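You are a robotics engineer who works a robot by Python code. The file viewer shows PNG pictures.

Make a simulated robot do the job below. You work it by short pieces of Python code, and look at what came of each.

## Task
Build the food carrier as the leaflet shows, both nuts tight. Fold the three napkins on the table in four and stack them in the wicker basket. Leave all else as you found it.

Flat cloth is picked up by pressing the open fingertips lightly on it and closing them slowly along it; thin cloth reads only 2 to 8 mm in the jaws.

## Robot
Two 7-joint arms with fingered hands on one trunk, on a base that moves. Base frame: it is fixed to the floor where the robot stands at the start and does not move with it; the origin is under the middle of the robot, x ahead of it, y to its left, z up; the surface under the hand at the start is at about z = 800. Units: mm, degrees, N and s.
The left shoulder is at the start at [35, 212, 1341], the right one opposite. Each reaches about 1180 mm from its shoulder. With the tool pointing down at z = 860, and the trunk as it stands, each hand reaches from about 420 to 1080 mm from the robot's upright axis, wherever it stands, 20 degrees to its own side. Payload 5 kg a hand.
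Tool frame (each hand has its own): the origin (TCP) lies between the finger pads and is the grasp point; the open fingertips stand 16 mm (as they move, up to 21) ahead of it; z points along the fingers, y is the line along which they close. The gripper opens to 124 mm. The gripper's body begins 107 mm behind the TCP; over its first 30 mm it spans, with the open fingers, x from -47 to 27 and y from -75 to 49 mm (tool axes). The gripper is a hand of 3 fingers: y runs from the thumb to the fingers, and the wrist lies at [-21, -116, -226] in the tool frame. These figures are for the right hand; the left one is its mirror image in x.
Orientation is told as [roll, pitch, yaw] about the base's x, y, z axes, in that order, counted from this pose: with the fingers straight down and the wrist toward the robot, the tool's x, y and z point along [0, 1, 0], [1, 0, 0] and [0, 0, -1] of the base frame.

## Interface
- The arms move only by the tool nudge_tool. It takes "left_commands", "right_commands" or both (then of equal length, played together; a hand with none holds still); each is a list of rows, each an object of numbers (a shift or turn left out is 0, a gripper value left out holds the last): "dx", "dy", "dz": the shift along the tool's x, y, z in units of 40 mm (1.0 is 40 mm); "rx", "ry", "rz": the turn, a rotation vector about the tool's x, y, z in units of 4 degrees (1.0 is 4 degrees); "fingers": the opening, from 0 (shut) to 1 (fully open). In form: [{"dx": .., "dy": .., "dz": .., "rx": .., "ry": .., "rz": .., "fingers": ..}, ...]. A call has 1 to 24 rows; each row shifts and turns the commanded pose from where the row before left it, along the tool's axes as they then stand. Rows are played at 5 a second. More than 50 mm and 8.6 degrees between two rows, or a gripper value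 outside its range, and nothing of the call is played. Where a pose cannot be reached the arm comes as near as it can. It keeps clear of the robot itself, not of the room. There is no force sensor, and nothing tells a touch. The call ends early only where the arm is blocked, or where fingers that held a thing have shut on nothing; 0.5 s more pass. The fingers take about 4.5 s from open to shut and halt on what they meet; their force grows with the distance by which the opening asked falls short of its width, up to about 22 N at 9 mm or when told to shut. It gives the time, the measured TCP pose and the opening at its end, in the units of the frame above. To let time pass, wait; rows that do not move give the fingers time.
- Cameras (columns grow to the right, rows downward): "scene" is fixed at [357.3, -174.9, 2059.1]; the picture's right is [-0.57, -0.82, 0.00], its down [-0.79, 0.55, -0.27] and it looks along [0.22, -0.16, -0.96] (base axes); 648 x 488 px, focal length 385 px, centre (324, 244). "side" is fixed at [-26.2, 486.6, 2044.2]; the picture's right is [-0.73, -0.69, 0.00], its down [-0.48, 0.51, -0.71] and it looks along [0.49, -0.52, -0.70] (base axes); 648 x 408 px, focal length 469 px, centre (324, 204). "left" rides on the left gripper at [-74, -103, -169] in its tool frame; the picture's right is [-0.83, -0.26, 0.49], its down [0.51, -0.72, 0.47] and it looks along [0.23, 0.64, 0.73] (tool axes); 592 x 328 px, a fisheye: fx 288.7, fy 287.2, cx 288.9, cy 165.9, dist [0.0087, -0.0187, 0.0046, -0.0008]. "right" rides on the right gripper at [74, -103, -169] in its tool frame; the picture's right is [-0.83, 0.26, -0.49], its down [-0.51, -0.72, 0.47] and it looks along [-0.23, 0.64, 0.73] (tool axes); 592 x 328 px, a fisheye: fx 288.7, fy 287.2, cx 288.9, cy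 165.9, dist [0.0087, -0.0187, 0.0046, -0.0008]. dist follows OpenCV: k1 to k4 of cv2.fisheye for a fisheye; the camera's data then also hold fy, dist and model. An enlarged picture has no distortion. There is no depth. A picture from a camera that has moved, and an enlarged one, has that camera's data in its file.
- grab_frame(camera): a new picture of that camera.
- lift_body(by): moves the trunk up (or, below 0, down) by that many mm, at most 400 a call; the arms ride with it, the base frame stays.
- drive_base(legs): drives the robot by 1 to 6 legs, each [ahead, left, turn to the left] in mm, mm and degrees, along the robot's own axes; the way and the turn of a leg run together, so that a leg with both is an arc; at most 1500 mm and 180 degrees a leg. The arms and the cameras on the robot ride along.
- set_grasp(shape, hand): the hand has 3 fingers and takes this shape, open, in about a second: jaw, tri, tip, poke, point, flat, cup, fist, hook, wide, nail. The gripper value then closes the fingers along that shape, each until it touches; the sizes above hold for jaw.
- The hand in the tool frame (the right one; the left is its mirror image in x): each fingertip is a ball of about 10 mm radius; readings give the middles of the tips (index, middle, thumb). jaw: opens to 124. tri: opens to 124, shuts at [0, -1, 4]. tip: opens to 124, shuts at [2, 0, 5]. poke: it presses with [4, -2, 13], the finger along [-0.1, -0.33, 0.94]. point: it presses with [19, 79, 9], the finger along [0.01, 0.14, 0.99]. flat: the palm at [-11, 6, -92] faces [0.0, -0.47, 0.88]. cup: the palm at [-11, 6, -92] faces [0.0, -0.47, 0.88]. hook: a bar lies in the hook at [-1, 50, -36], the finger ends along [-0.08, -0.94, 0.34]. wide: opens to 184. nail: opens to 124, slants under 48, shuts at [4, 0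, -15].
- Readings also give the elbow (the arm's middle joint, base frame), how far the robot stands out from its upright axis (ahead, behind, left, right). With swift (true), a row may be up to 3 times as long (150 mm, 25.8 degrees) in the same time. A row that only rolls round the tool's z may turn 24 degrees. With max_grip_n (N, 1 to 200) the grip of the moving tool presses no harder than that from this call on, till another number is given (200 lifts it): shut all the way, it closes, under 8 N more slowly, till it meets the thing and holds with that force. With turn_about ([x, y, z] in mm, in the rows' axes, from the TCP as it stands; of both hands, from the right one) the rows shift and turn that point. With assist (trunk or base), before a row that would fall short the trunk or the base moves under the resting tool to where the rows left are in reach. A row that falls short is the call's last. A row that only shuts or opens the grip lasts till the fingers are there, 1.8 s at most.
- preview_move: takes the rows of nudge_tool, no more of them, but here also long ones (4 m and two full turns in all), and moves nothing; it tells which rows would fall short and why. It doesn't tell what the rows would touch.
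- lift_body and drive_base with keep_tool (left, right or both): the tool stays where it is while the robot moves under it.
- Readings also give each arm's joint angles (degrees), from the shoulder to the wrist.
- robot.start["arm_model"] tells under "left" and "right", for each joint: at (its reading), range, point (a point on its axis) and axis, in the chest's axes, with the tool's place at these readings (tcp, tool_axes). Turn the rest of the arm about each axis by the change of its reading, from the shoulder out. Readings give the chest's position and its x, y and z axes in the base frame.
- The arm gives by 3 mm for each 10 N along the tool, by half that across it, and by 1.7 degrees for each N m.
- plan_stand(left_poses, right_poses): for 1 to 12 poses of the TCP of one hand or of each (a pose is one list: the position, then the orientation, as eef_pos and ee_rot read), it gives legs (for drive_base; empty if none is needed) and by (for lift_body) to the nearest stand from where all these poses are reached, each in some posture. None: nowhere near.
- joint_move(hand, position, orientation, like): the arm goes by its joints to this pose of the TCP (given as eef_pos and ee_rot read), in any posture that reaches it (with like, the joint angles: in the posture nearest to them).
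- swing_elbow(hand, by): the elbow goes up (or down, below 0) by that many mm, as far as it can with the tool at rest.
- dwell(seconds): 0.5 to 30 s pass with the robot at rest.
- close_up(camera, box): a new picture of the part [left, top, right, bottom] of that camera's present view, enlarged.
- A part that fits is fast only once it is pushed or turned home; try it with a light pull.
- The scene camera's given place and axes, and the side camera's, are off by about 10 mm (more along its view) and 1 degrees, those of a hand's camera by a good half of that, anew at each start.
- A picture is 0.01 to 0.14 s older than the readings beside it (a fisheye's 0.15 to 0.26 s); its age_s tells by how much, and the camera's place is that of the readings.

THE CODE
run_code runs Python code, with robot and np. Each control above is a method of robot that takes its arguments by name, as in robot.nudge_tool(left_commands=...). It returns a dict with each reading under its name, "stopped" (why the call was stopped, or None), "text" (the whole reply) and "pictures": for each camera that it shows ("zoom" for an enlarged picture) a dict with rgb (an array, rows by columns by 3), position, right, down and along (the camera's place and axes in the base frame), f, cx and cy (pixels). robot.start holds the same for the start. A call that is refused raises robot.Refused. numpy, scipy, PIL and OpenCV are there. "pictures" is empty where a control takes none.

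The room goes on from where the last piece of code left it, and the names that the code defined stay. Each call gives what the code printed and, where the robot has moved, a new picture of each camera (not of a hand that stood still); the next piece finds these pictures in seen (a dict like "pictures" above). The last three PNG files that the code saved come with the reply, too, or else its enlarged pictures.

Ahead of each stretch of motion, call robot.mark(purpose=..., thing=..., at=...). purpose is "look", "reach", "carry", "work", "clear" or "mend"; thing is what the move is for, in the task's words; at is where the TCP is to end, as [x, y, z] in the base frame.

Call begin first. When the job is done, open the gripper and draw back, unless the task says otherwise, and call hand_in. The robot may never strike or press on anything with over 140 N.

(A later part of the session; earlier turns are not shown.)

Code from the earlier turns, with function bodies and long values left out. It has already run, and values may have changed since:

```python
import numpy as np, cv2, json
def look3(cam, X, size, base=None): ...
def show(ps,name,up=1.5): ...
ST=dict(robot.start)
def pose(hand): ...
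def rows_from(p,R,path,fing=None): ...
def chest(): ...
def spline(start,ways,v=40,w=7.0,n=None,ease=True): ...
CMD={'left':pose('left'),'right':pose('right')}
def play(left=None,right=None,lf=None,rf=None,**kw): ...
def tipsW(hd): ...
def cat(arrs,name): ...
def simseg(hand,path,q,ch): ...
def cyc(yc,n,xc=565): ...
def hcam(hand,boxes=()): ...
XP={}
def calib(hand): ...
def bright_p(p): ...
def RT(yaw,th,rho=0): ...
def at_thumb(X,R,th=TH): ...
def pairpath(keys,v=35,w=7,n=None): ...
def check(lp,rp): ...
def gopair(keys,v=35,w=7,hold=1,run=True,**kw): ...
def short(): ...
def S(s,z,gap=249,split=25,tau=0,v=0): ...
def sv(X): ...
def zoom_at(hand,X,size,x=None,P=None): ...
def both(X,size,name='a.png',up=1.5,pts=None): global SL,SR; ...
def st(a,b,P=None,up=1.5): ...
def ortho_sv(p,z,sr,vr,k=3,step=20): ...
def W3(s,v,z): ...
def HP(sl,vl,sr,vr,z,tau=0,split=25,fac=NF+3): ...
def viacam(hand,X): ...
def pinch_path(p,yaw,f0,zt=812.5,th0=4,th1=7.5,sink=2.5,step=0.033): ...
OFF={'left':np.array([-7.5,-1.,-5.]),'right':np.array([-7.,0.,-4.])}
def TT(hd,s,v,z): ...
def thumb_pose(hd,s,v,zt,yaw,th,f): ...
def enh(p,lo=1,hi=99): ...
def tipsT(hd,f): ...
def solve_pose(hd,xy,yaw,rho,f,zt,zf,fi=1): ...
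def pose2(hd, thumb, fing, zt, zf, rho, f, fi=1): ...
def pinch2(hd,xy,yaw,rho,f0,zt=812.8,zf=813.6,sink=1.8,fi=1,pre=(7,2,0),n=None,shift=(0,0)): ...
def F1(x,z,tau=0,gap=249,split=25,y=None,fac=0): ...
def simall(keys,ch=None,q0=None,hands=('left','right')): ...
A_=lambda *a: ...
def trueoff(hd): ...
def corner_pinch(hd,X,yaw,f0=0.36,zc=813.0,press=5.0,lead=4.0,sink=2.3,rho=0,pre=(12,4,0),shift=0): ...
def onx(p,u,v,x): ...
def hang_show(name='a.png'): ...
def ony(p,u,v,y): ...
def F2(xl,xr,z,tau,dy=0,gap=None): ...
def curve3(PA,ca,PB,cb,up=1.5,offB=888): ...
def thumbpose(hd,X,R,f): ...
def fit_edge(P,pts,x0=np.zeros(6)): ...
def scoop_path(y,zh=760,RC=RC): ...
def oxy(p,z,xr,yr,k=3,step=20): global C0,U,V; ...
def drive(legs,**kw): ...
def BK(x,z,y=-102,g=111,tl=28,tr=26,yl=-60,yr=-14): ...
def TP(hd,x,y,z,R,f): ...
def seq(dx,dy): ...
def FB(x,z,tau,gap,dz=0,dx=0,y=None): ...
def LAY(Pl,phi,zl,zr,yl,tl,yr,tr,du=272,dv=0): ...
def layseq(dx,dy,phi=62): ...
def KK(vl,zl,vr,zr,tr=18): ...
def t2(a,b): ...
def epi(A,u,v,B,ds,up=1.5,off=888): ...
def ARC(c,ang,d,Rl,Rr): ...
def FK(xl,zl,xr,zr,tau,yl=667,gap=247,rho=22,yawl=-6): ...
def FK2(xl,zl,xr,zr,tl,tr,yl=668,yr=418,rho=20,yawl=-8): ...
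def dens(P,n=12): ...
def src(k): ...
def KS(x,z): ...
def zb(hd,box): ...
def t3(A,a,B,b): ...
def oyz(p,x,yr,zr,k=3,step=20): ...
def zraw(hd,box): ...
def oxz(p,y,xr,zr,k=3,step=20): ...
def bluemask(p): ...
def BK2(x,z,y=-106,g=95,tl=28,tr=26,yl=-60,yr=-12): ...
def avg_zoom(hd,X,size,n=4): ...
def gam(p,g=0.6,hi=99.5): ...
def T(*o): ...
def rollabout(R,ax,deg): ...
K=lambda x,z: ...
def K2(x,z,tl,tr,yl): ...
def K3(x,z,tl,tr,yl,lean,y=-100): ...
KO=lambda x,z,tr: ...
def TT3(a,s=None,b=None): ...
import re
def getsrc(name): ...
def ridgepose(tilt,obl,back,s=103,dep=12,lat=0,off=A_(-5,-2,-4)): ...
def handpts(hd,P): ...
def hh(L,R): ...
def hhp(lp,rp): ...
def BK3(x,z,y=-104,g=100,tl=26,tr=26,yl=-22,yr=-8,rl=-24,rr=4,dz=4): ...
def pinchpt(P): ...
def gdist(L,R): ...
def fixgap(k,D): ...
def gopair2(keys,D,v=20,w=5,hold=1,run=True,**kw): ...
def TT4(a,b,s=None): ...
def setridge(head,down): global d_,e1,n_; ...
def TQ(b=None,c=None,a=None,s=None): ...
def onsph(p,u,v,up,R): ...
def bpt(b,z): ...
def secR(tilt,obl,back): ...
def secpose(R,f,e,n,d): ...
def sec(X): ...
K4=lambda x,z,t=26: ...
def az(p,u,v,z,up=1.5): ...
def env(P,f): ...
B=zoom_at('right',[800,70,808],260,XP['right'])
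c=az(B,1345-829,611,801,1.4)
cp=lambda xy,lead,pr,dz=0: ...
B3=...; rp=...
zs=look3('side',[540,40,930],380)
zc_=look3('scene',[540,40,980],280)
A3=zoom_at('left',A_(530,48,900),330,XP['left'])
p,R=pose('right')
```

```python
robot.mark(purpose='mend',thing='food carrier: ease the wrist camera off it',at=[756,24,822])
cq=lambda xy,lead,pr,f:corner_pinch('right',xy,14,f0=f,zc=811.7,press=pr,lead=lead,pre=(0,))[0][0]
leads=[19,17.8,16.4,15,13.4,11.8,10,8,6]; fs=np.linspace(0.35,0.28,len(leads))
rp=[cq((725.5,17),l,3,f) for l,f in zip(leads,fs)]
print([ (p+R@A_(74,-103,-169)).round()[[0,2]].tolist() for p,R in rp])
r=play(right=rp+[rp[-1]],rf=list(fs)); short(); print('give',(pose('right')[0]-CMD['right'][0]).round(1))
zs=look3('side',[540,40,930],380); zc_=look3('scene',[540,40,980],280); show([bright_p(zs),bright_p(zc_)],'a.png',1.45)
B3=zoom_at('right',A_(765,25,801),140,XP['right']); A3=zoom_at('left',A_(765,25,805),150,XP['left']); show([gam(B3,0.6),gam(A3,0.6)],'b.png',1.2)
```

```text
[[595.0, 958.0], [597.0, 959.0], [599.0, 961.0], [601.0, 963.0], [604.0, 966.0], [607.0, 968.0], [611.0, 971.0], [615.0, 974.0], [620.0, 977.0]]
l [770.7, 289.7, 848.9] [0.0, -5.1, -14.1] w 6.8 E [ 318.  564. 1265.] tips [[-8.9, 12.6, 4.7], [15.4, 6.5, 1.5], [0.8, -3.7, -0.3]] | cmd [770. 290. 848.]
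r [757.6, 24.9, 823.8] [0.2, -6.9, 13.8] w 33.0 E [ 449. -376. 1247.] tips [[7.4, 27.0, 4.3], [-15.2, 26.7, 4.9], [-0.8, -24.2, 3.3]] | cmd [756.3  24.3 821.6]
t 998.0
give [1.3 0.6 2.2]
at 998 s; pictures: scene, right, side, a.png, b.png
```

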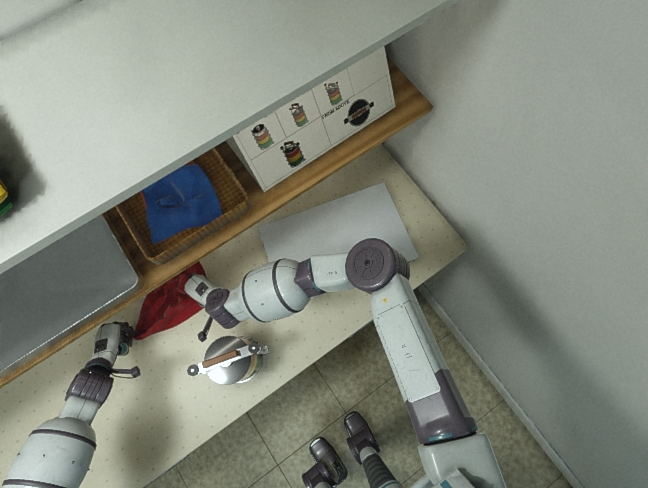

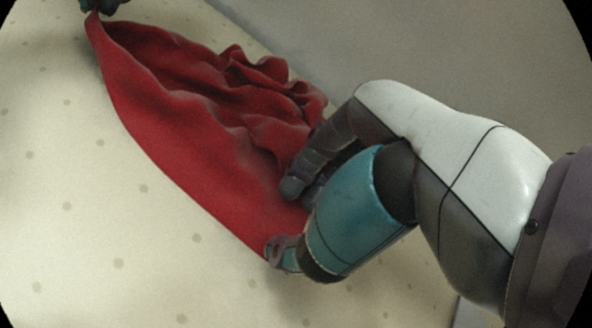

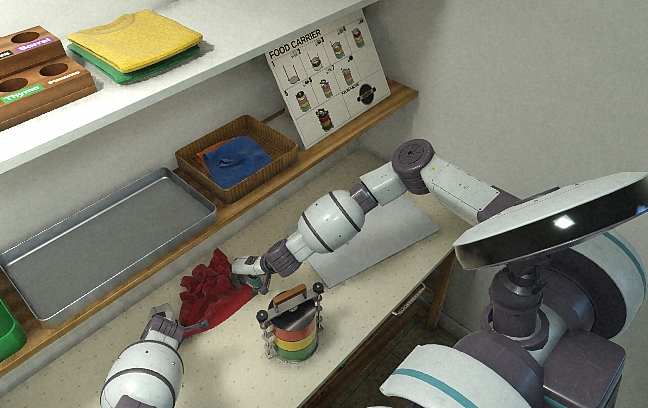

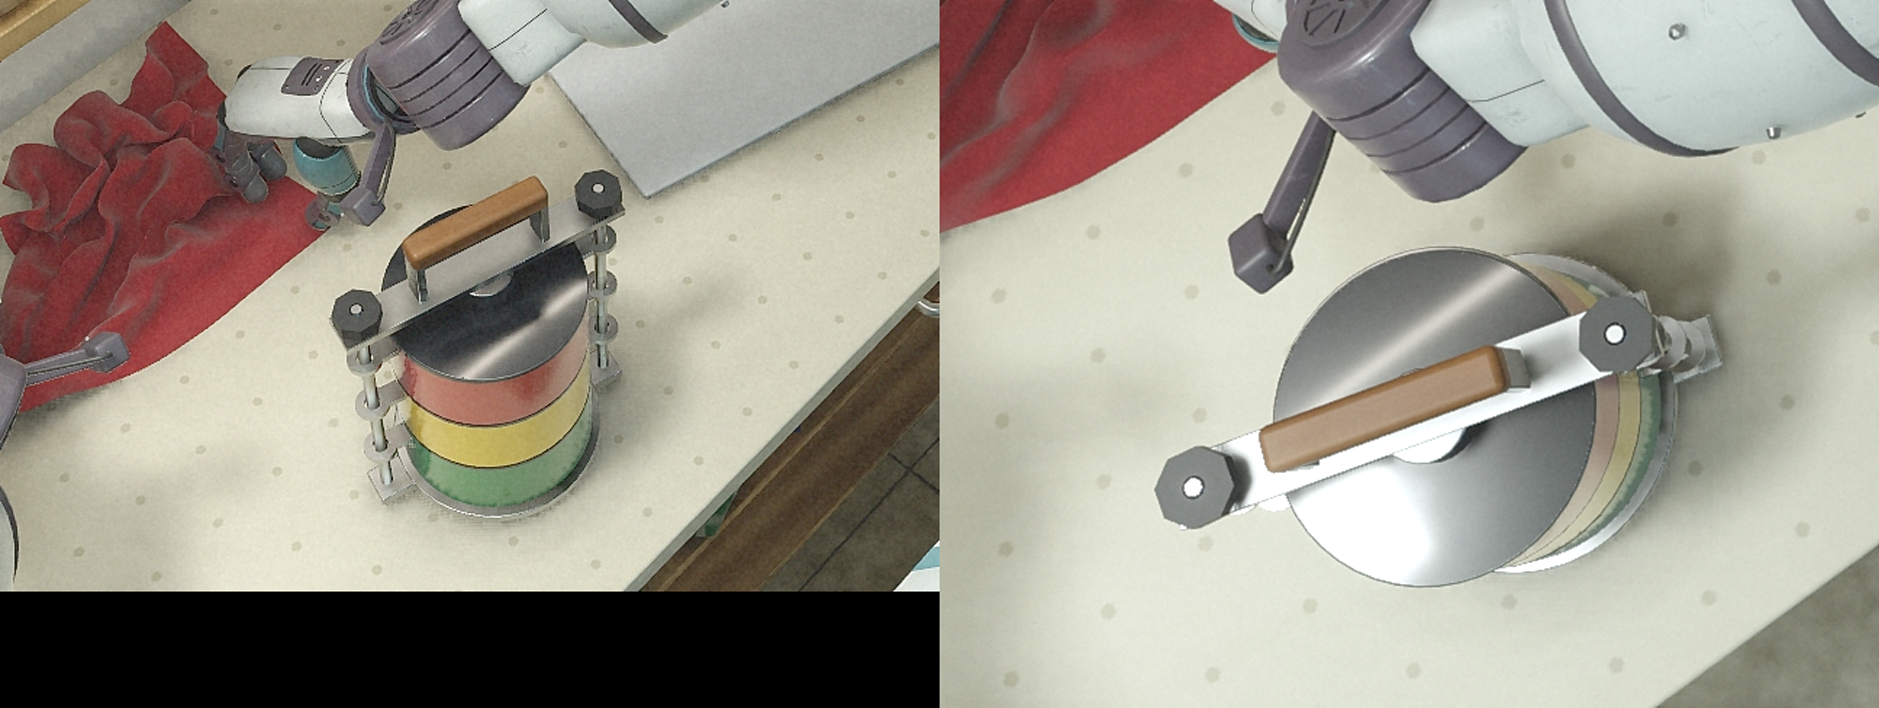

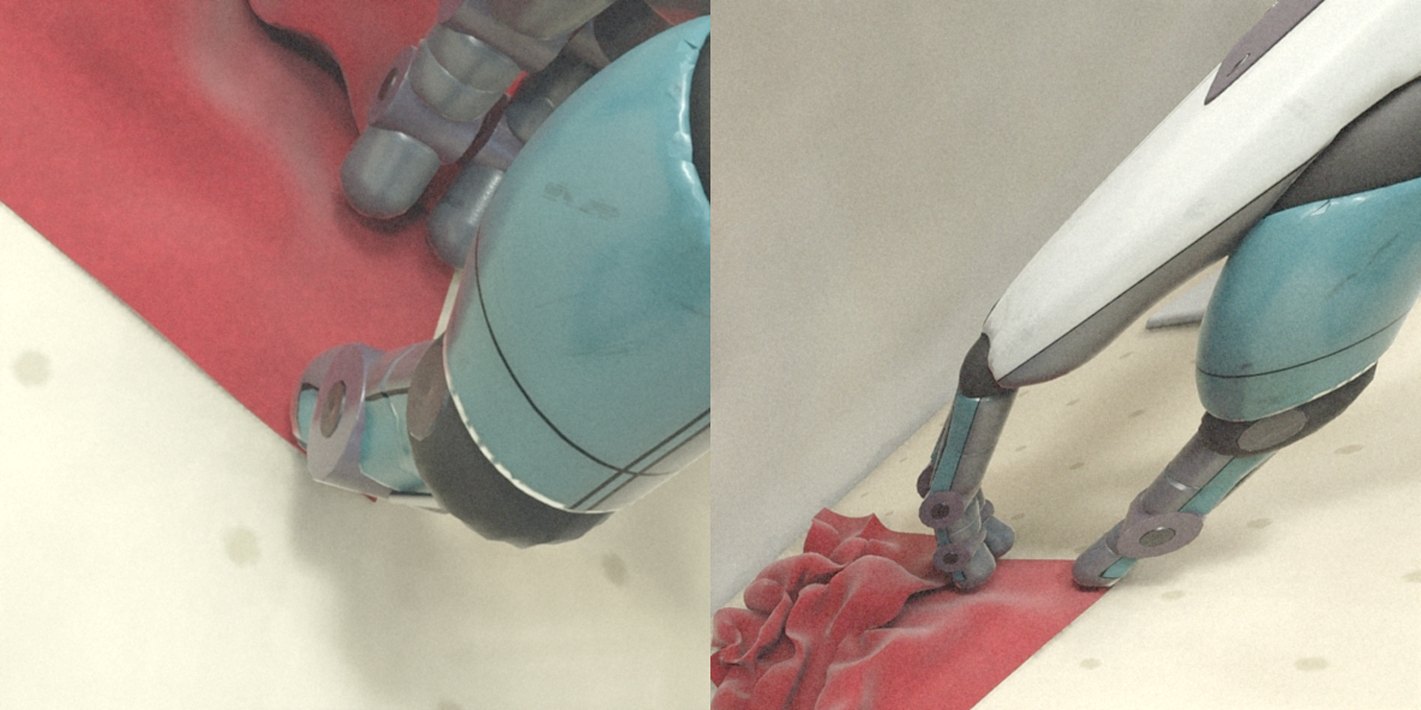

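```python
def check(lp,rp,thr=6):
    ok=True
    for hd,path in(('left',lp),('right',rp)):
        if path:
            s=simseg(hd,path,ST[hd+'_joint angles'],chest())[1]; print(hd[0].upper(),s)
            if int(re.search(r'clr\s+(-?\d+)',s).group(1))<thr: ok=False; print('TOO CLOSE')
    a={}; n=max(len(lp or []),len(rp or []))
    for hd,path in(('left',lp),('right',rp)):
        if path:
            path=list(path)+[path[-1]]*(n-len(path))
            if n>24: path=[path[int(round(i))] for i in np.linspace(0,n-1,24)]
            a[hd+'_commands']=rows_from(*CMD[hd],path)
    t=robot.preview_move(**a)['text']
    if 'every row is in reach' not in t: print(t); ok=False
    d=hhp(lp or [CMD['left']],rp or [CMD['right']])
    if d[0]<6: print('HANDS',d); ok=False
    return ok
robot.mark(purpose='reach',thing='red napkin, near-right corner',at=[761,25,818])
RP,RF=corner_pinch('right',(725.5,17),14,f0=0.28,zc=811.7,press=3.1,lead=1.0,sink=1.3,shift=5,pre=(0,))
print(RF,[(p+R@A_(74,-103,-169)).round().tolist() for p,R in (RP[0],RP[-1])]); print(check(None,RP,thr=-5))
r=play(right=[cq((725.5,17),3,3,0.28),RP[0],RP[0]]); print('give',(pose('right')[0]-CMD['right'][0]).round(1))
r=play(right=RP[1:]+[RP[-1]],rf=RF[1:]+[0.0]); short(); print(r['stopped'])
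B3=zoom_at('right',A_(755,25,806),130,XP['right']); A3=zoom_at('left',A_(755,25,808),130,XP['left']); show([gam(B3,0.6),gam(A3,0.6)],'b.png',1.2)
```

```text
[None, 0.2525, 0.22500000000000003, 0.1975, 0.17, 0.0] [[635.0, 70.0, 985.0], [638.0, 71.0, 983.0]]
R err   0 clr    7 carrier @0/6 mg  30 j3 q [97, 20, -116, 83, 39, -44, 81] E [457, -360, 1259]
True
give [1.7 0.6 2.6]
l [770.8, 289.9, 849.4] [0.0, -5.1, -14.1] w 6.8 E [ 318.  565. 1265.] tips [[-8.9, 12.6, 4.7], [15.4, 6.5, 1.5], [0.8, -3.7, -0.3]] | cmd [770. 290. 848.]
r [761.3, 25.8, 818.1] [-0.2, -2.2, 13.8] w 7.8 E [ 457. -360. 1258.] tips [[7.4, 8.7, 2.7], [-15.1, 7.1, 1.7], [-1.5, -3.8, -0.3]] | cmd [761.7  25.7 817.7]
t 1000.9
None
at 1001 s; pictures: scene, right, side, b.png
```

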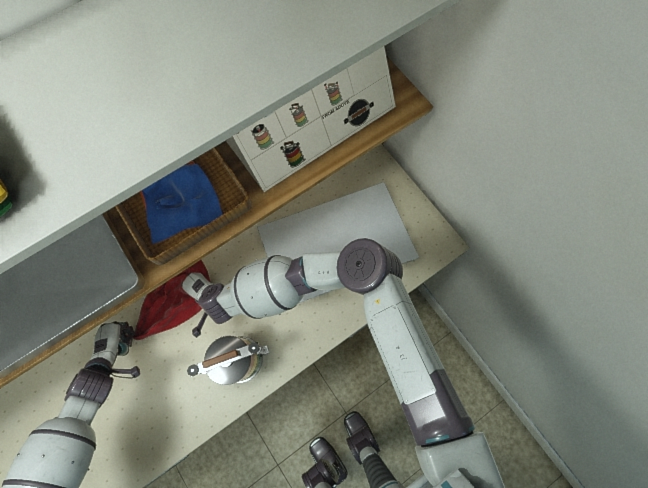

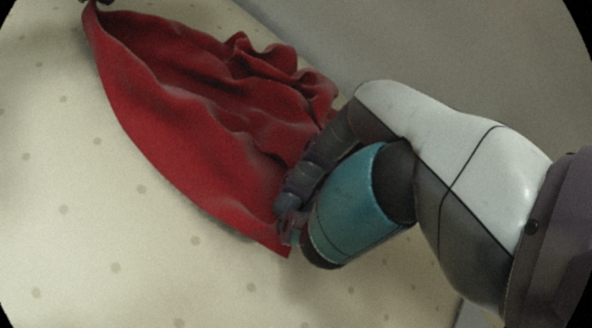

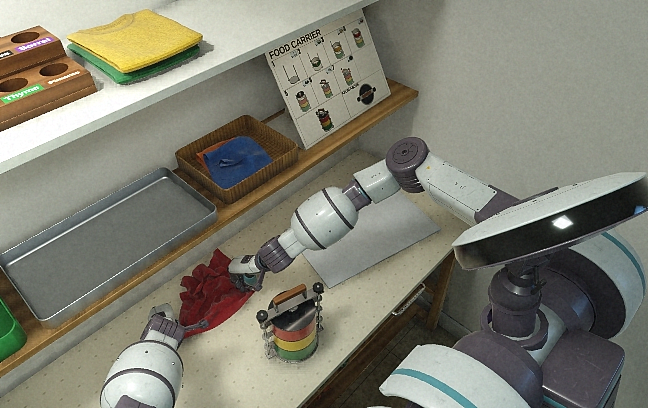

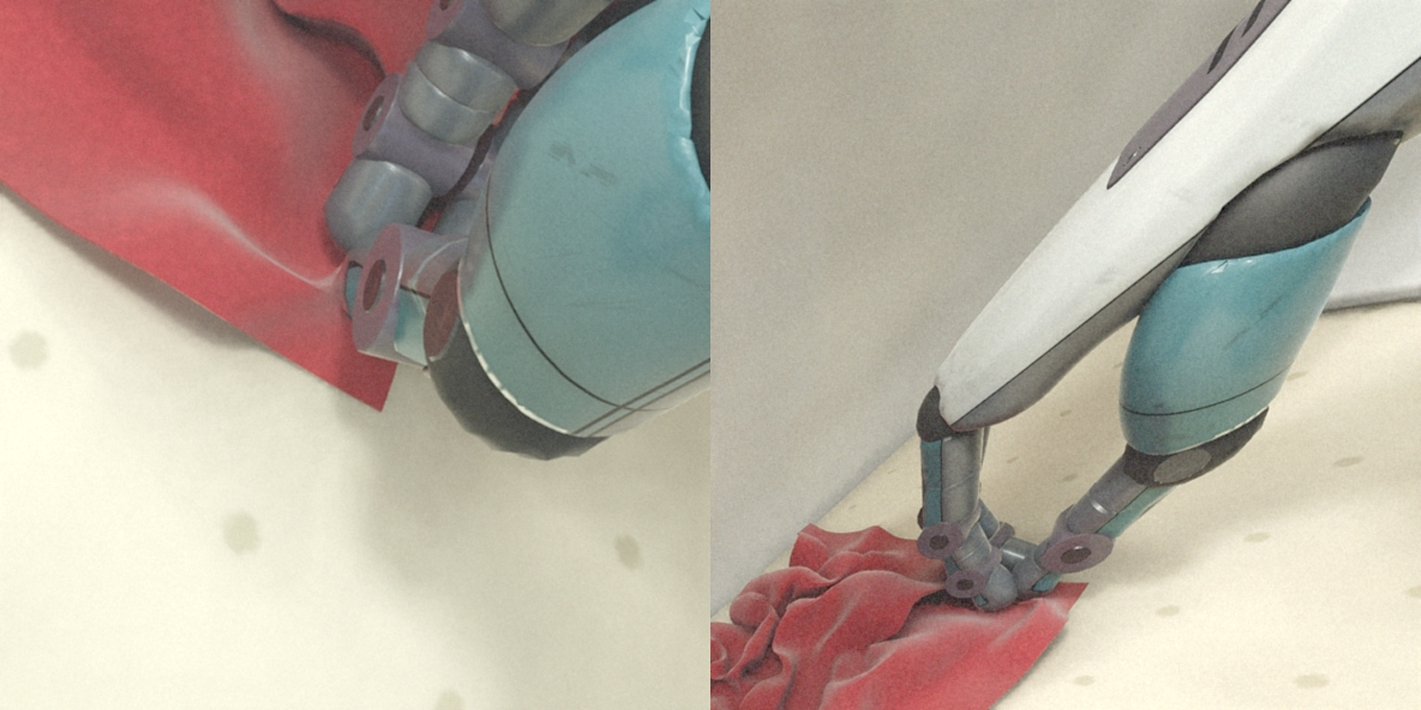

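```python
p,R=CMD['right']
rp=[(p+A_(0,0,7),R),(p+A_(1,1,15),R),(p+A_(2,3,24),R),(p+A_(3,5,32),R)]
r=play(right=rp+[rp[-1]]); short(); print(r['stopped'])
B3=zoom_at('right',A_(755,30,825),130,XP['right']); A3=zoom_at('left',A_(755,30,825),130,XP['left']); show([gam(B3,0.6),gam(A3,0.6)],'b.png',1.2)
```

```text
STOPPED: stopped in row 5 (right hand): the held thing left the tool; the commanded pose is now the measured one
clock: 1002.5
left_eef_pos: [770.9, 289.7, 848.9]
left_ee_rot: [0.0, -5.1, -14.1]
left_width: 6.8
left_shape: jaw
left_fingertips: [[-8.9, 12.6, 4.7], [15.4, 6.5, 1.5], [0.8, -3.7, -0.3]]
left_joint angles: [92.6, 54.1, -106.4, 89.4, 46.2, -29.0, 51.5]
left_elbow: [317.9, 564.1, 1264.9]
right_eef_pos: [765.3, 30.6, 849.0]
right_ee_rot: [-0.3, -2.2, 13.8]
right_width: 0.0
right_shape: jaw
right_fingertips: [[8.9, 5.9, 5.3], [-15.2, 5.1, 4.6], [-1.2, -7.8, 2.8]]
right_joint angles: [99.1, 19.8, -115.4, 84.8, 41.5, -45.7, 79.9]
right_elbow: [460.1, -361.1, 1277.9]
right joints allow a turn about the tool's z of: [140.0, -30.0]
trunk travel left (down, up): [-526.0, 38.0]
robot x, y, heading: [-27.8, -8.2, -0.9]
stands out: [850.0, 260.0, 670.0, 440.0]
chest position: [-10.3, -9.5, 1347.4]
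chest axes: [[0.9651, -0.0174, -0.2614], [0.0181, 0.9998, 0.0], [0.2613, -0.0048, 0.9652]]
stopped in row 5 (right hand): the held thing left the tool; the commanded pose is now the measured one
l [770.9, 289.7, 848.9] [0.0, -5.1, -14.1] w 6.8 E [ 318.  564. 1265.] tips [[-8.9, 12.6, 4.7], [15.4, 6.5, 1.5], [0.8, -3.7, -0.3]] | cmd [770. 290. 848.]
r [765.3, 30.6, 849.0] [-0.3, -2.2, 13.8] w 0.0 E [ 460. -361. 1278.] tips [[8.9, 5.9, 5.3], [-15.2, 5.1, 4.6], [-1.2, -7.8, 2.8]] | cmd [765.3  30.6 849. ]
t 1002.5
stopped in row 5 (right hand): the held thing left the tool; the commanded pose is now the measured one
at 1003 s; pictures: scene, right, side, b.png
```

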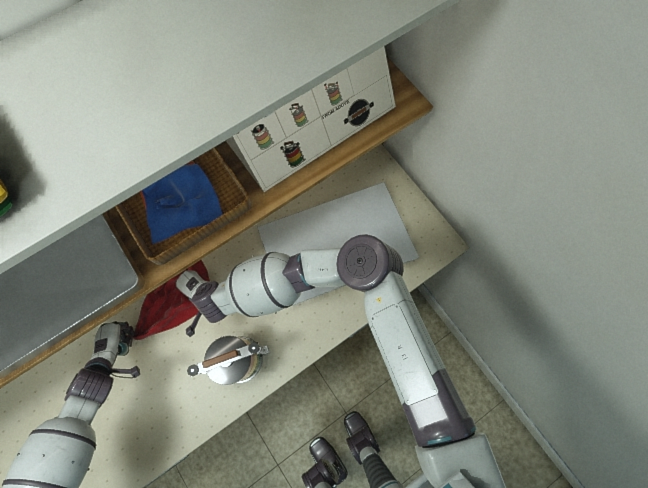

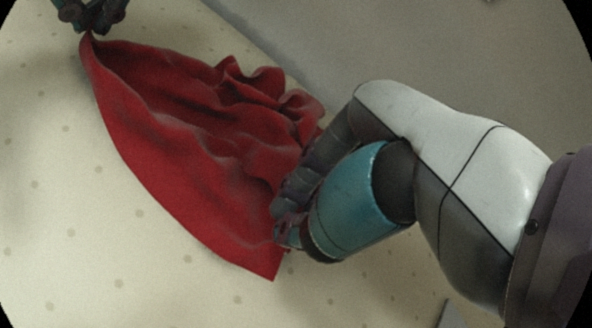

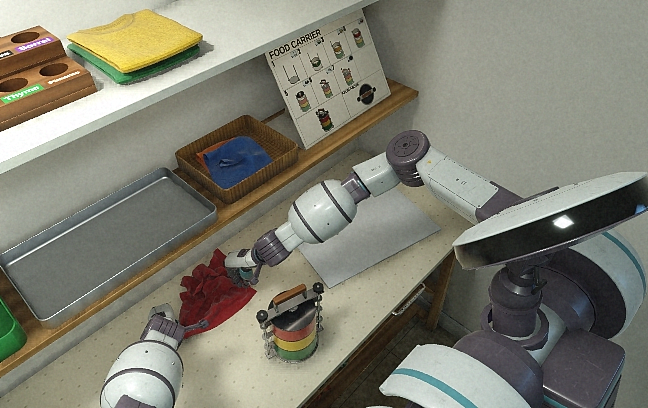

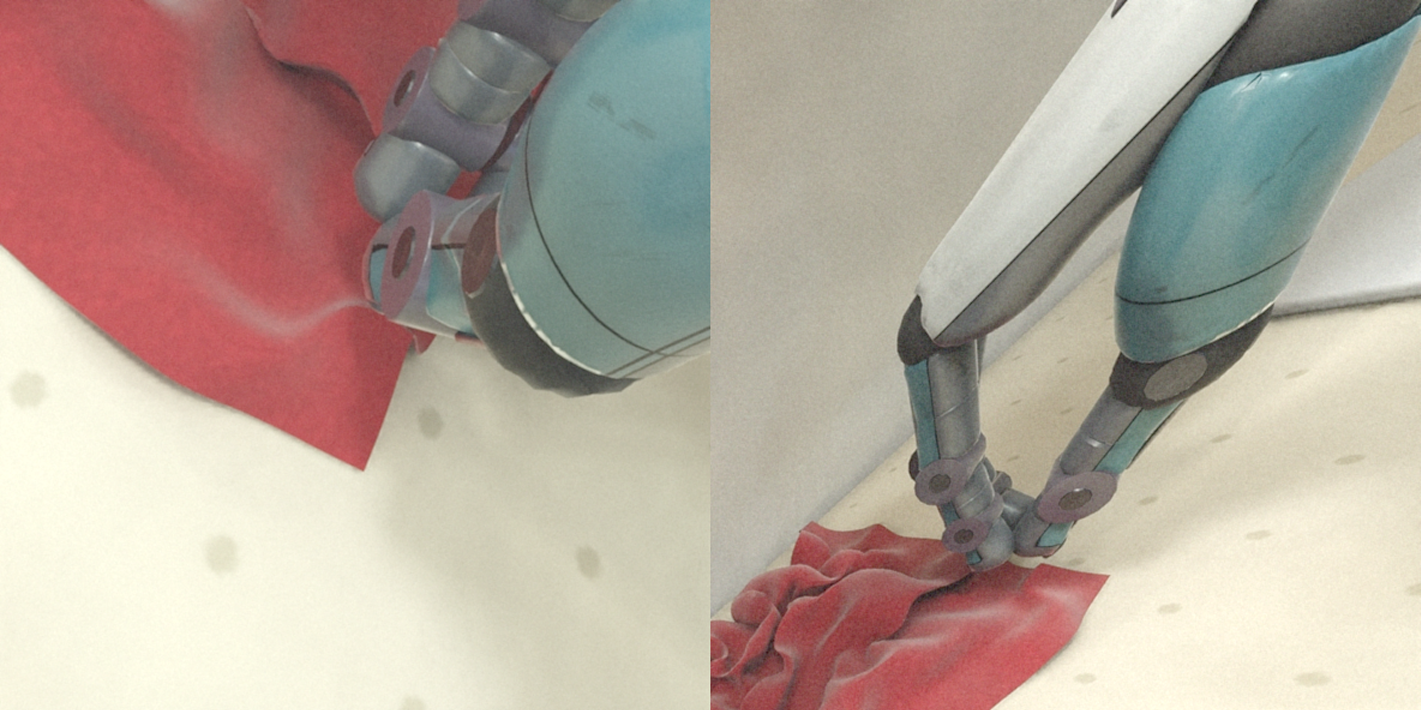

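```python
robot.mark(purpose='mend',thing='red napkin: pinch its near-right corner again',at=[752,25,818])
k=corner_pinch('right',(718,20),7,f0=0.34,zc=811.7,press=3,lead=1.0,pre=(24,))[0][0]
rp=spline(CMD['right'],[k],n=4)+[k]*4
if check(None,rp,thr=0):
    r=play(right=rp,rf=0.34); short()
    PR=calib('right'); print(trueoff('right'))
    B3=zoom_at('right',A_(750,25,805),130,XP['right']); A3=zoom_at('left',A_(750,25,808),130,XP['left']); show([gam(B3,0.6),gam(A3,0.6)],'a.png',1.2)
    cat([oxy(B3,802,(700,830),(-20,100),5,10),oxy(A3,802,(700,830),(-20,100),5,10)],'b.png')
```

```text
R err   0 clr   18 carrier @3/8 mg  31 j3 q [98, 20, -114, 86, 40, -51, 86] E [458, -362, 1270]
l [770.7, 289.9, 848.9] [0.0, -5.1, -14.1] w 6.8 E [ 318.  564. 1265.] tips [[-8.9, 12.6, 4.7], [15.4, 6.5, 1.5], [0.8, -3.7, -0.3]] | cmd [770. 290. 848.]
r [754.3, 24.6, 843.5] [-0.1, -1.6, 7.1] w 39.4 E [ 458. -362. 1269.] tips [[9.3, 31.1, 5.0], [-15.0, 31.4, 4.7], [0.5, -31.6, 4.5]] | cmd [753.7  24.5 843.1]
t 1004.3
right pnp [-5.3  0.1  1.2 -0.9  1.1  0.3] 17 0.76
[-4.53 -0.21 -6.01]
at 1004 s; pictures: scene, right, side, a.png, b.png
```

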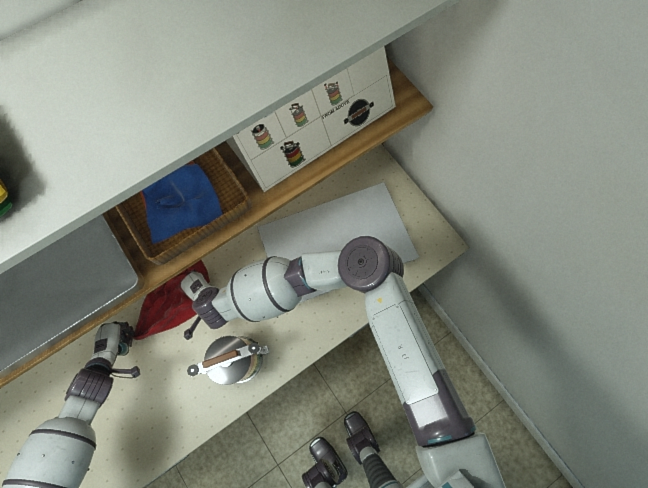

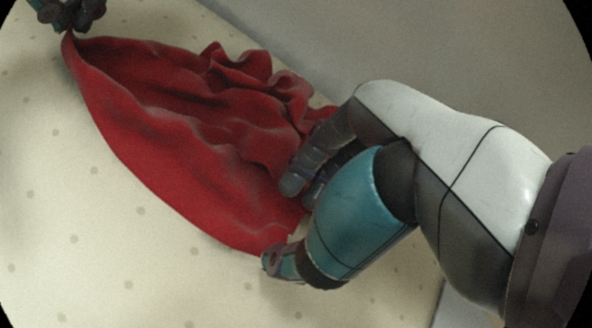

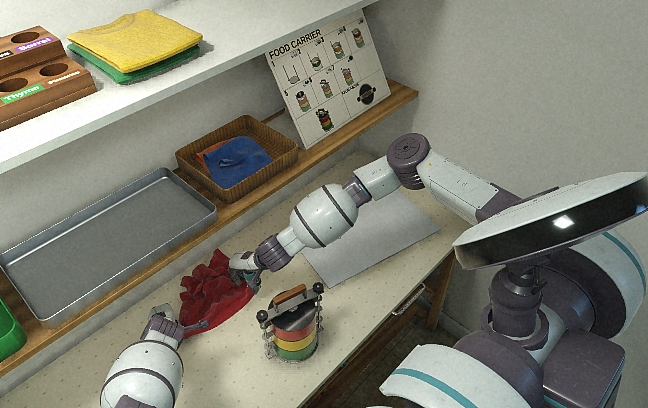

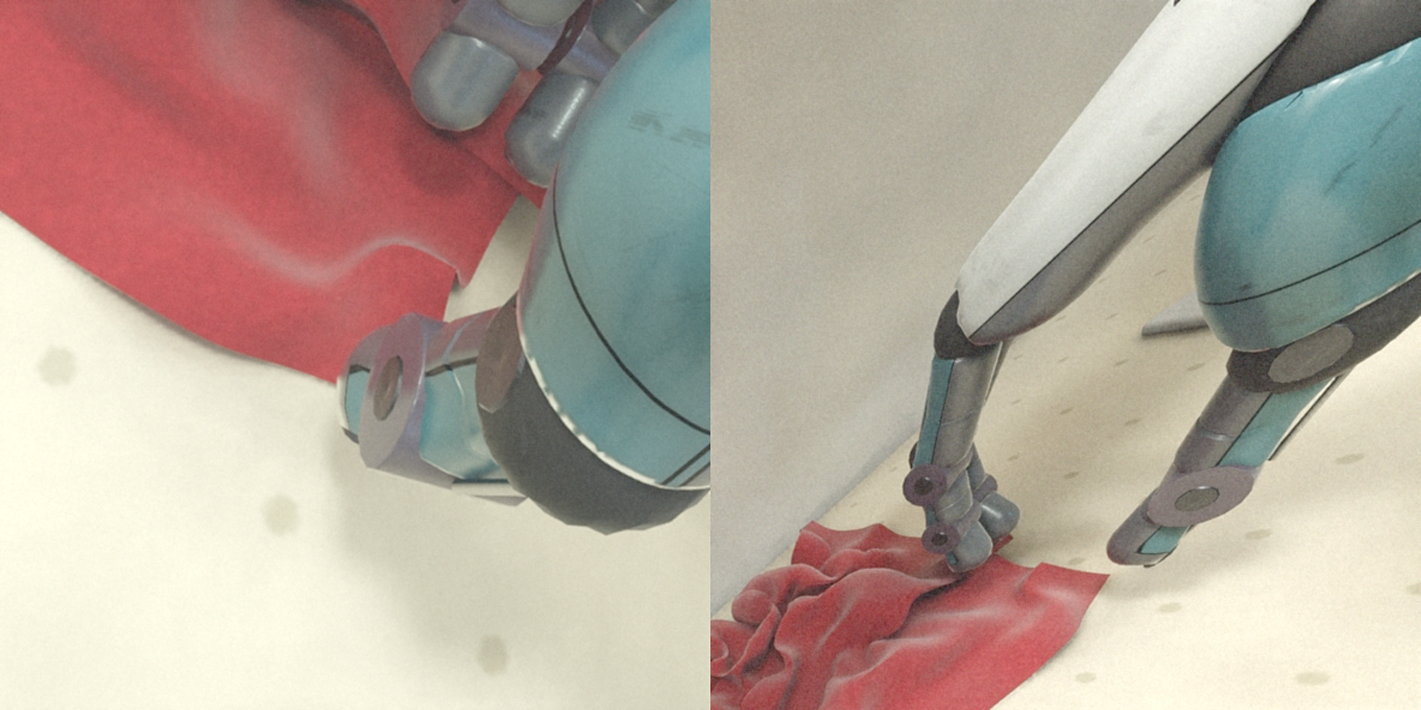

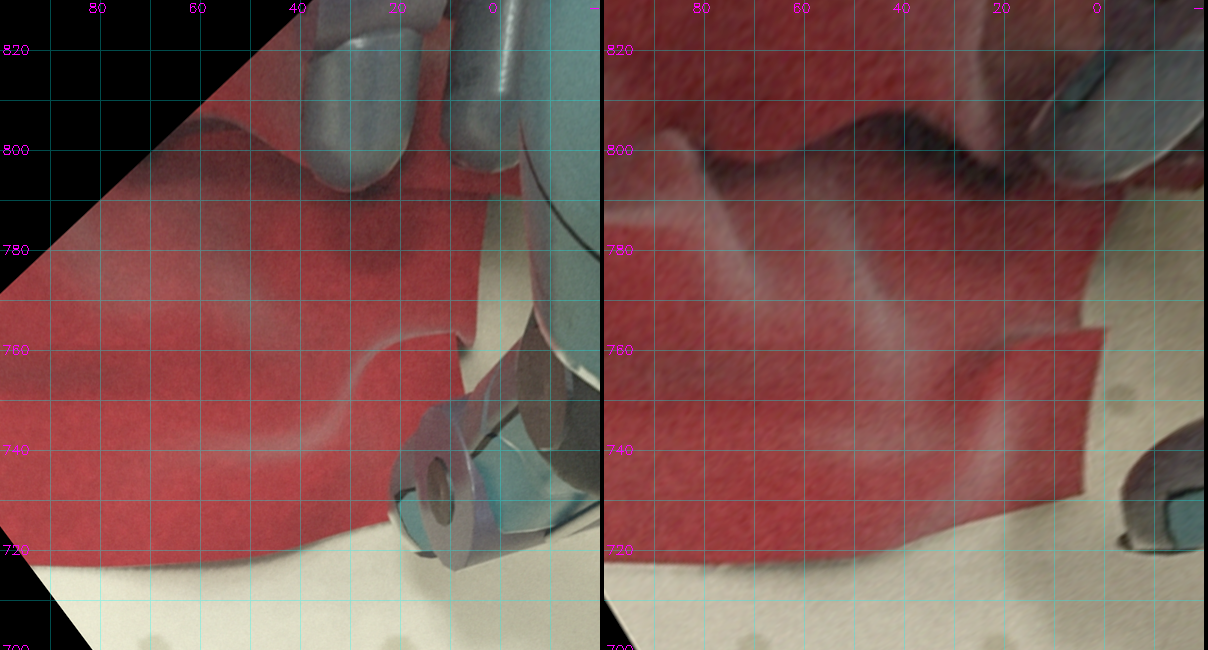

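```python
OFF['right']=A_(-4.3,-0.3,-5.6)
RP,RF=corner_pinch('right',(731,17.5),7,f0=0.245,zc=811.7,press=3.2,lead=1.6,sink=1.3,shift=2,pre=(16,9,3,0))
if check(None,RP,thr=0):
    r=play(right=RP[:4]+[RP[3]],rf=0.245); print('give',(pose('right')[0]-CMD['right'][0]).round(1),(tipsW('right')+OFF['right']).round(1))
    r=play(right=RP[4:]+[RP[-1]],rf=RF[4:]+[0.0]); short(); print(r['stopped'])
    B3=zoom_at('right',A_(755,25,806),110,XP['right']); A3=zoom_at('left',A_(755,25,808),110,XP['left']); show([gam(B3,0.6),gam(A3,0.6)],'b.png',1.2)
```

```text
R err   0 clr    1 carrier @6/8 mg  32 j3 q [96, 19, -114, 84, 36, -50, 87] E [456, -358, 1250]
give [0.1 0.3 2.5] [[781.   32.8 812.7]
 [783.3   7.8 812.7]
 [731.6  17.5 812.8]]
l [770.7, 289.9, 849.0] [0.0, -5.1, -14.1] w 6.8 E [ 318.  564. 1265.] tips [[-8.9, 12.6, 4.7], [15.4, 6.5, 1.5], [0.8, -3.7, -0.3]] | cmd [770. 290. 848.]
r [762.5, 21.4, 818.5] [0.0, -2.9, 7.1] w 9.9 E [ 456. -358. 1252.] tips [[9.6, 9.3, 3.5], [-16.1, 7.8, 2.4], [0.8, -2.4, -1.0]] | cmd [763.   21.2 818.2]
t 1007.2
None
at 1007 s; pictures: scene, right, side, b.png
```

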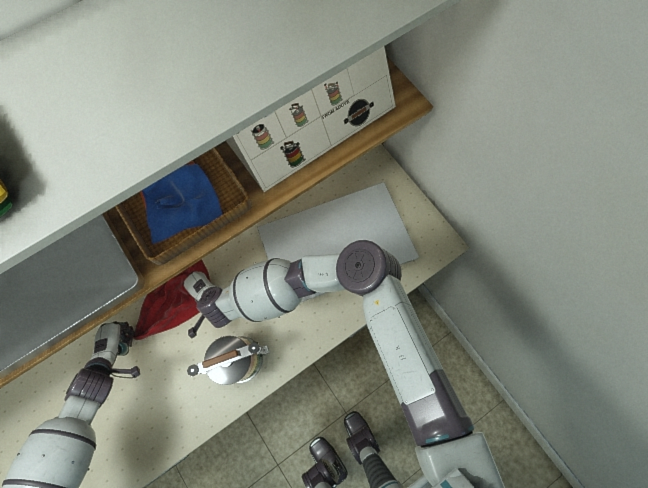

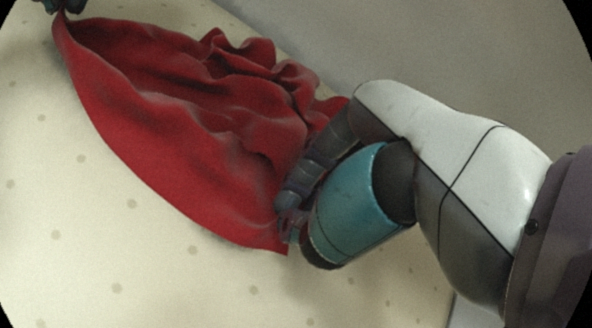

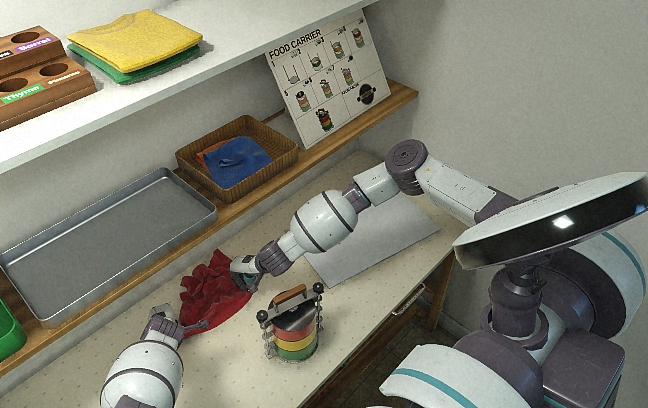

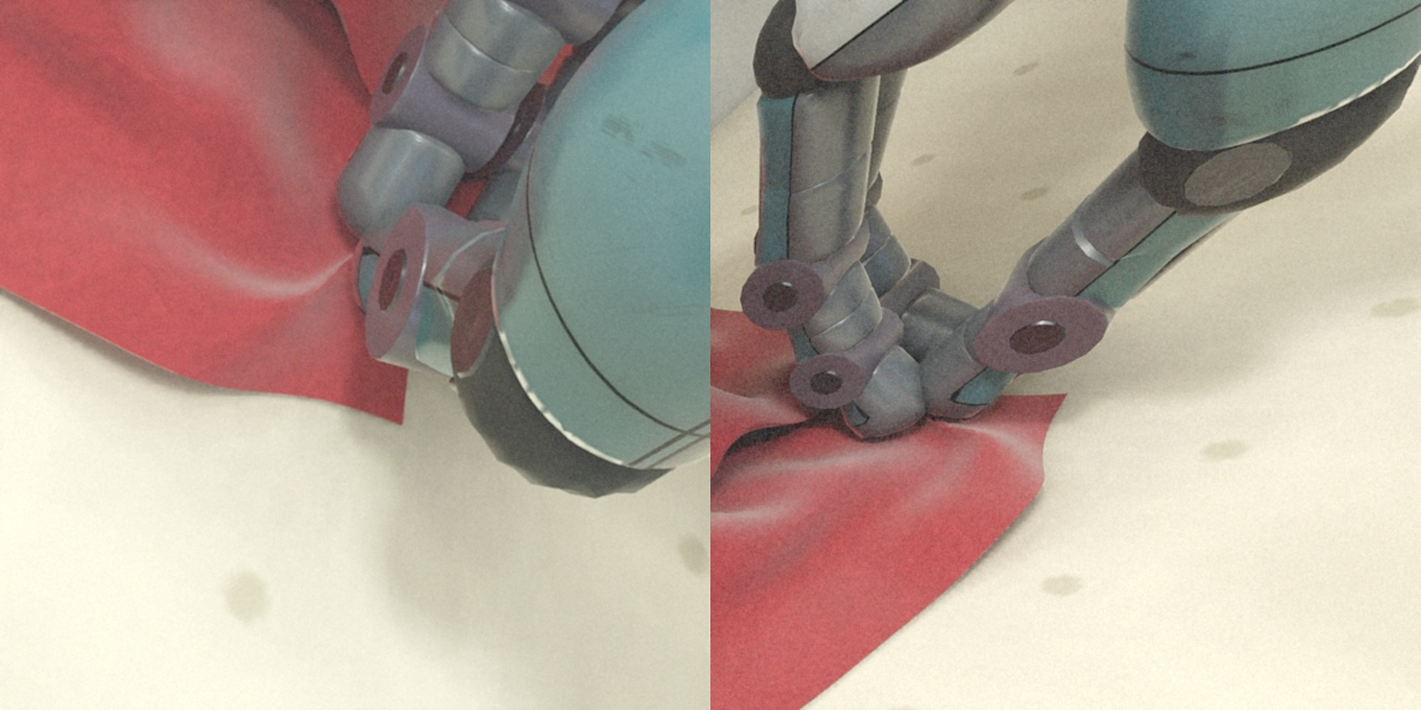

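```python
p,R=CMD['right']
rp=[(p+A_(0,0,5),R),(p+A_(0.5,1,12),R),(p+A_(1,2,20),R),(p+A_(2,4,28),R)]
r=play(right=rp+[rp[-1]]); short()
B3=zoom_at('right',A_(755,30,820),120,XP['right']); A3=zoom_at('left',A_(755,30,820),120,XP['left']); show([gam(B3,0.6),gam(A3,0.6)],'b.png',1.2)
```

```text
STOPPED: stopped in row 5 (right hand): the held thing left the tool; the commanded pose is now the measured one
clock: 1008.7
left_eef_pos: [770.8, 289.8, 848.9]
left_ee_rot: [0.0, -5.1, -14.1]
left_width: 6.8
left_shape: jaw
left_fingertips: [[-8.9, 12.6, 4.7], [15.4, 6.5, 1.5], [0.8, -3.7, -0.3]]
left_joint angles: [92.6, 54.2, -106.4, 89.4, 46.2, -29.0, 51.5]
left_elbow: [317.9, 564.1, 1264.9]
right_eef_pos: [764.9, 25.3, 846.6]
right_ee_rot: [0.0, -2.9, 7.1]
right_width: 0.0
right_shape: jaw
right_fingertips: [[9.3, 8.5, 6.1], [-15.2, 6.0, 4.7], [-0.3, -7.5, 2.8]]
right_joint angles: [98.0, 19.7, -114.3, 85.6, 38.7, -50.9, 86.7]
right_elbow: [459.0, -360.0, 1270.1]
right joints allow a turn about the tool's z of: [140.0, -40.0]
trunk travel left (down, up): [-526.0, 38.0]
robot x, y, heading: [-27.8, -8.2, -0.9]
stands out: [850.0, 260.0, 670.0, 430.0]
chest position: [-10.0, -9.5, 1347.2]
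chest axes: [[0.9649, -0.0174, -0.2621], [0.0181, 0.9998, 0.0001], [0.2621, -0.0048, 0.965]]
stopped in row 5 (right hand): the held thing left the tool; the commanded pose is now the measured one
l [770.8, 289.8, 848.9] [0.0, -5.1, -14.1] w 6.8 E [ 318.  564. 1265.] tips [[-8.9, 12.6, 4.7], [15.4, 6.5, 1.5], [0.8, -3.7, -0.3]] | cmd [770. 290. 848.]
r [764.9, 25.3, 846.6] [0.0, -2.9, 7.1] w 0.0 E [ 459. -360. 1270.] tips [[9.3, 8.5, 6.1], [-15.2, 6.0, 4.7], [-0.3, -7.5, 2.8]] | cmd [764.9  25.3 846.6]
t 1008.7
at 1009 s; pictures: scene, right, side, b.png
```

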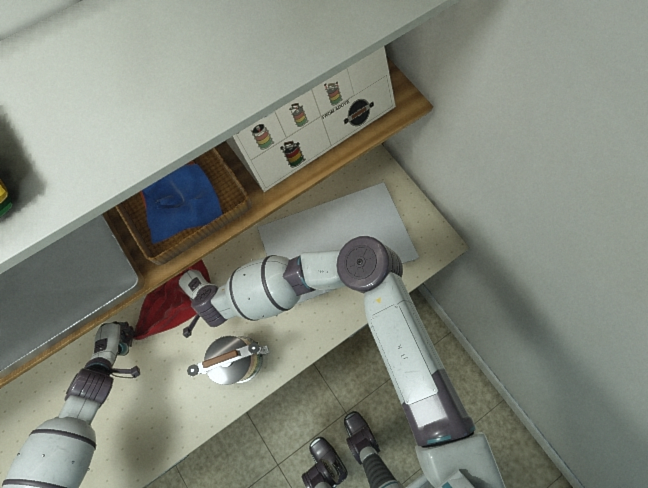

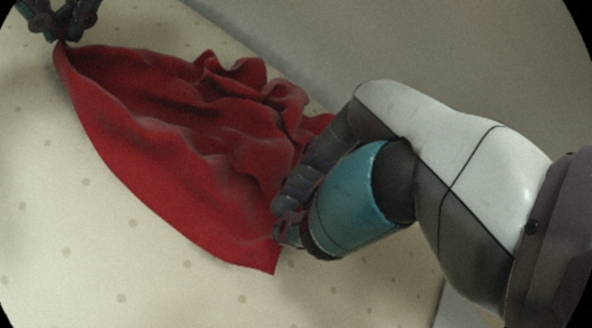

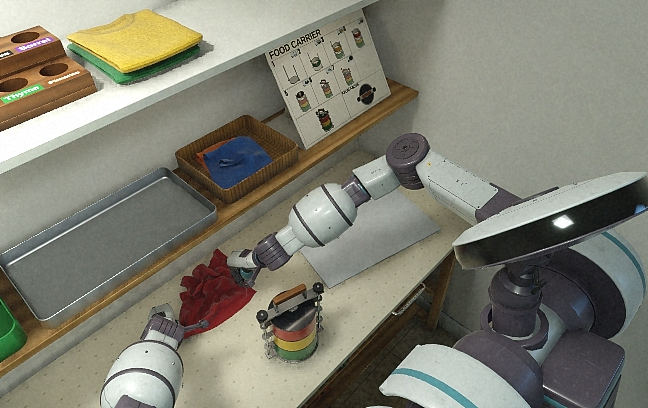

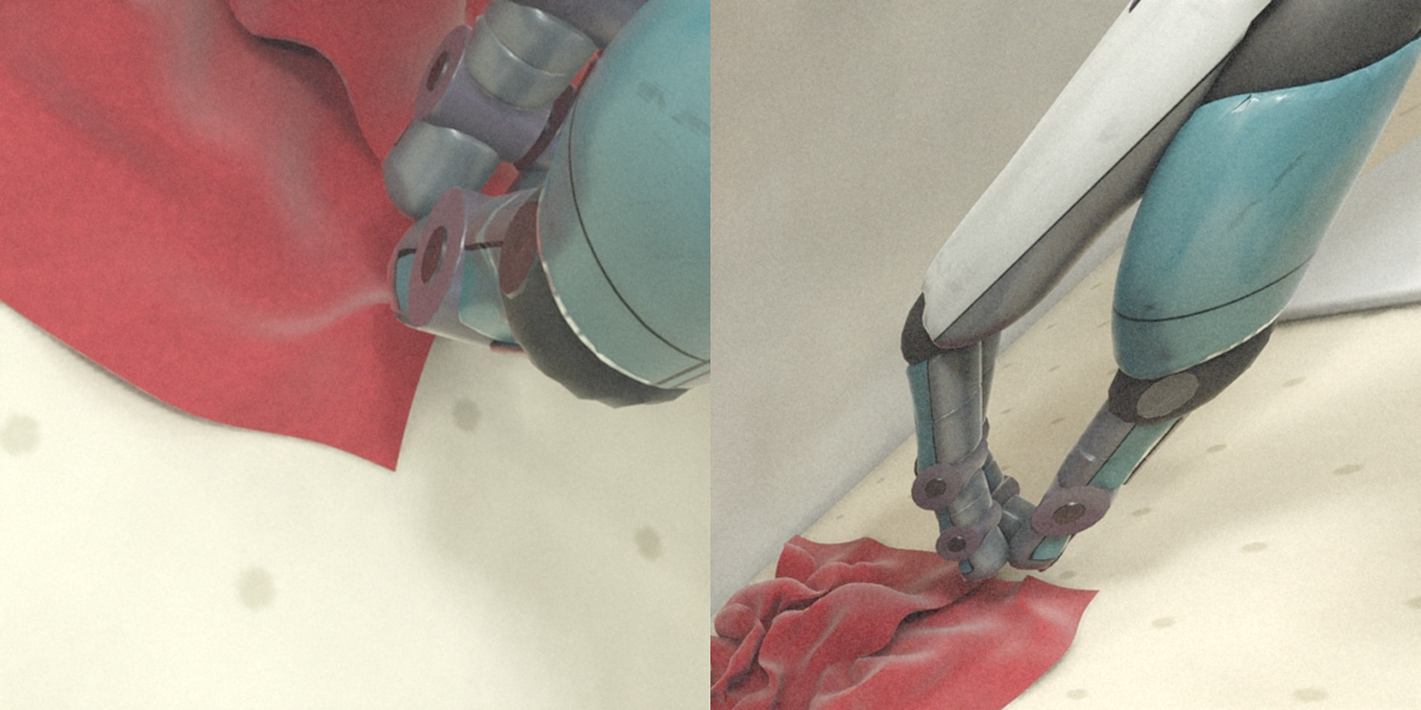

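```python
k=corner_pinch('right',(731,22),1,f0=0.26,zc=811.7,press=3,lead=1.0,pre=(20,))[0][0]
rp=spline(CMD['right'],[k],n=4)+[k]*3
if check(None,rp,thr=0):
    r=play(right=rp,rf=0.26); short()
    PR=calib('right'); print(trueoff('right'))
    B3=zoom_at('right',A_(750,25,805),130,XP['right']); A3=zoom_at('left',A_(750,25,808),130,XP['left'])
    cat([oxy(B3,802,(700,830),(-20,100),5,10),oxy(A3,802,(700,830),(-20,100),5,10)],'b.png')
```

```text
R err   0 clr   18 carrier @3/7 mg  32 j3 q [97, 19, -114, 85, 40, -55, 91] E [460, -352, 1263]
l [770.7, 290.0, 848.8] [0.0, -5.1, -14.1] w 6.8 E [ 318.  564. 1265.] tips [[-8.9, 12.6, 4.7], [15.4, 6.5, 1.5], [0.8, -3.7, -0.3]] | cmd [770. 290. 848.]
r [762.6, 22.7, 839.7] [0.0, -1.7, 1.1] w 33.3 E [ 459. -353. 1261.] tips [[9.1, 25.0, 3.7], [-15.6, 26.5, 5.0], [0.4, -28.0, 2.9]] | cmd [762.2  22.8 839.4]
t 1010.3
right pnp [-5.7  0.   1.5 -0.8  1.3  0.3] 13 0.45
[-5.08 -0.39 -5.88]
at 1010 s; pictures: scene, right, side, b.png
```

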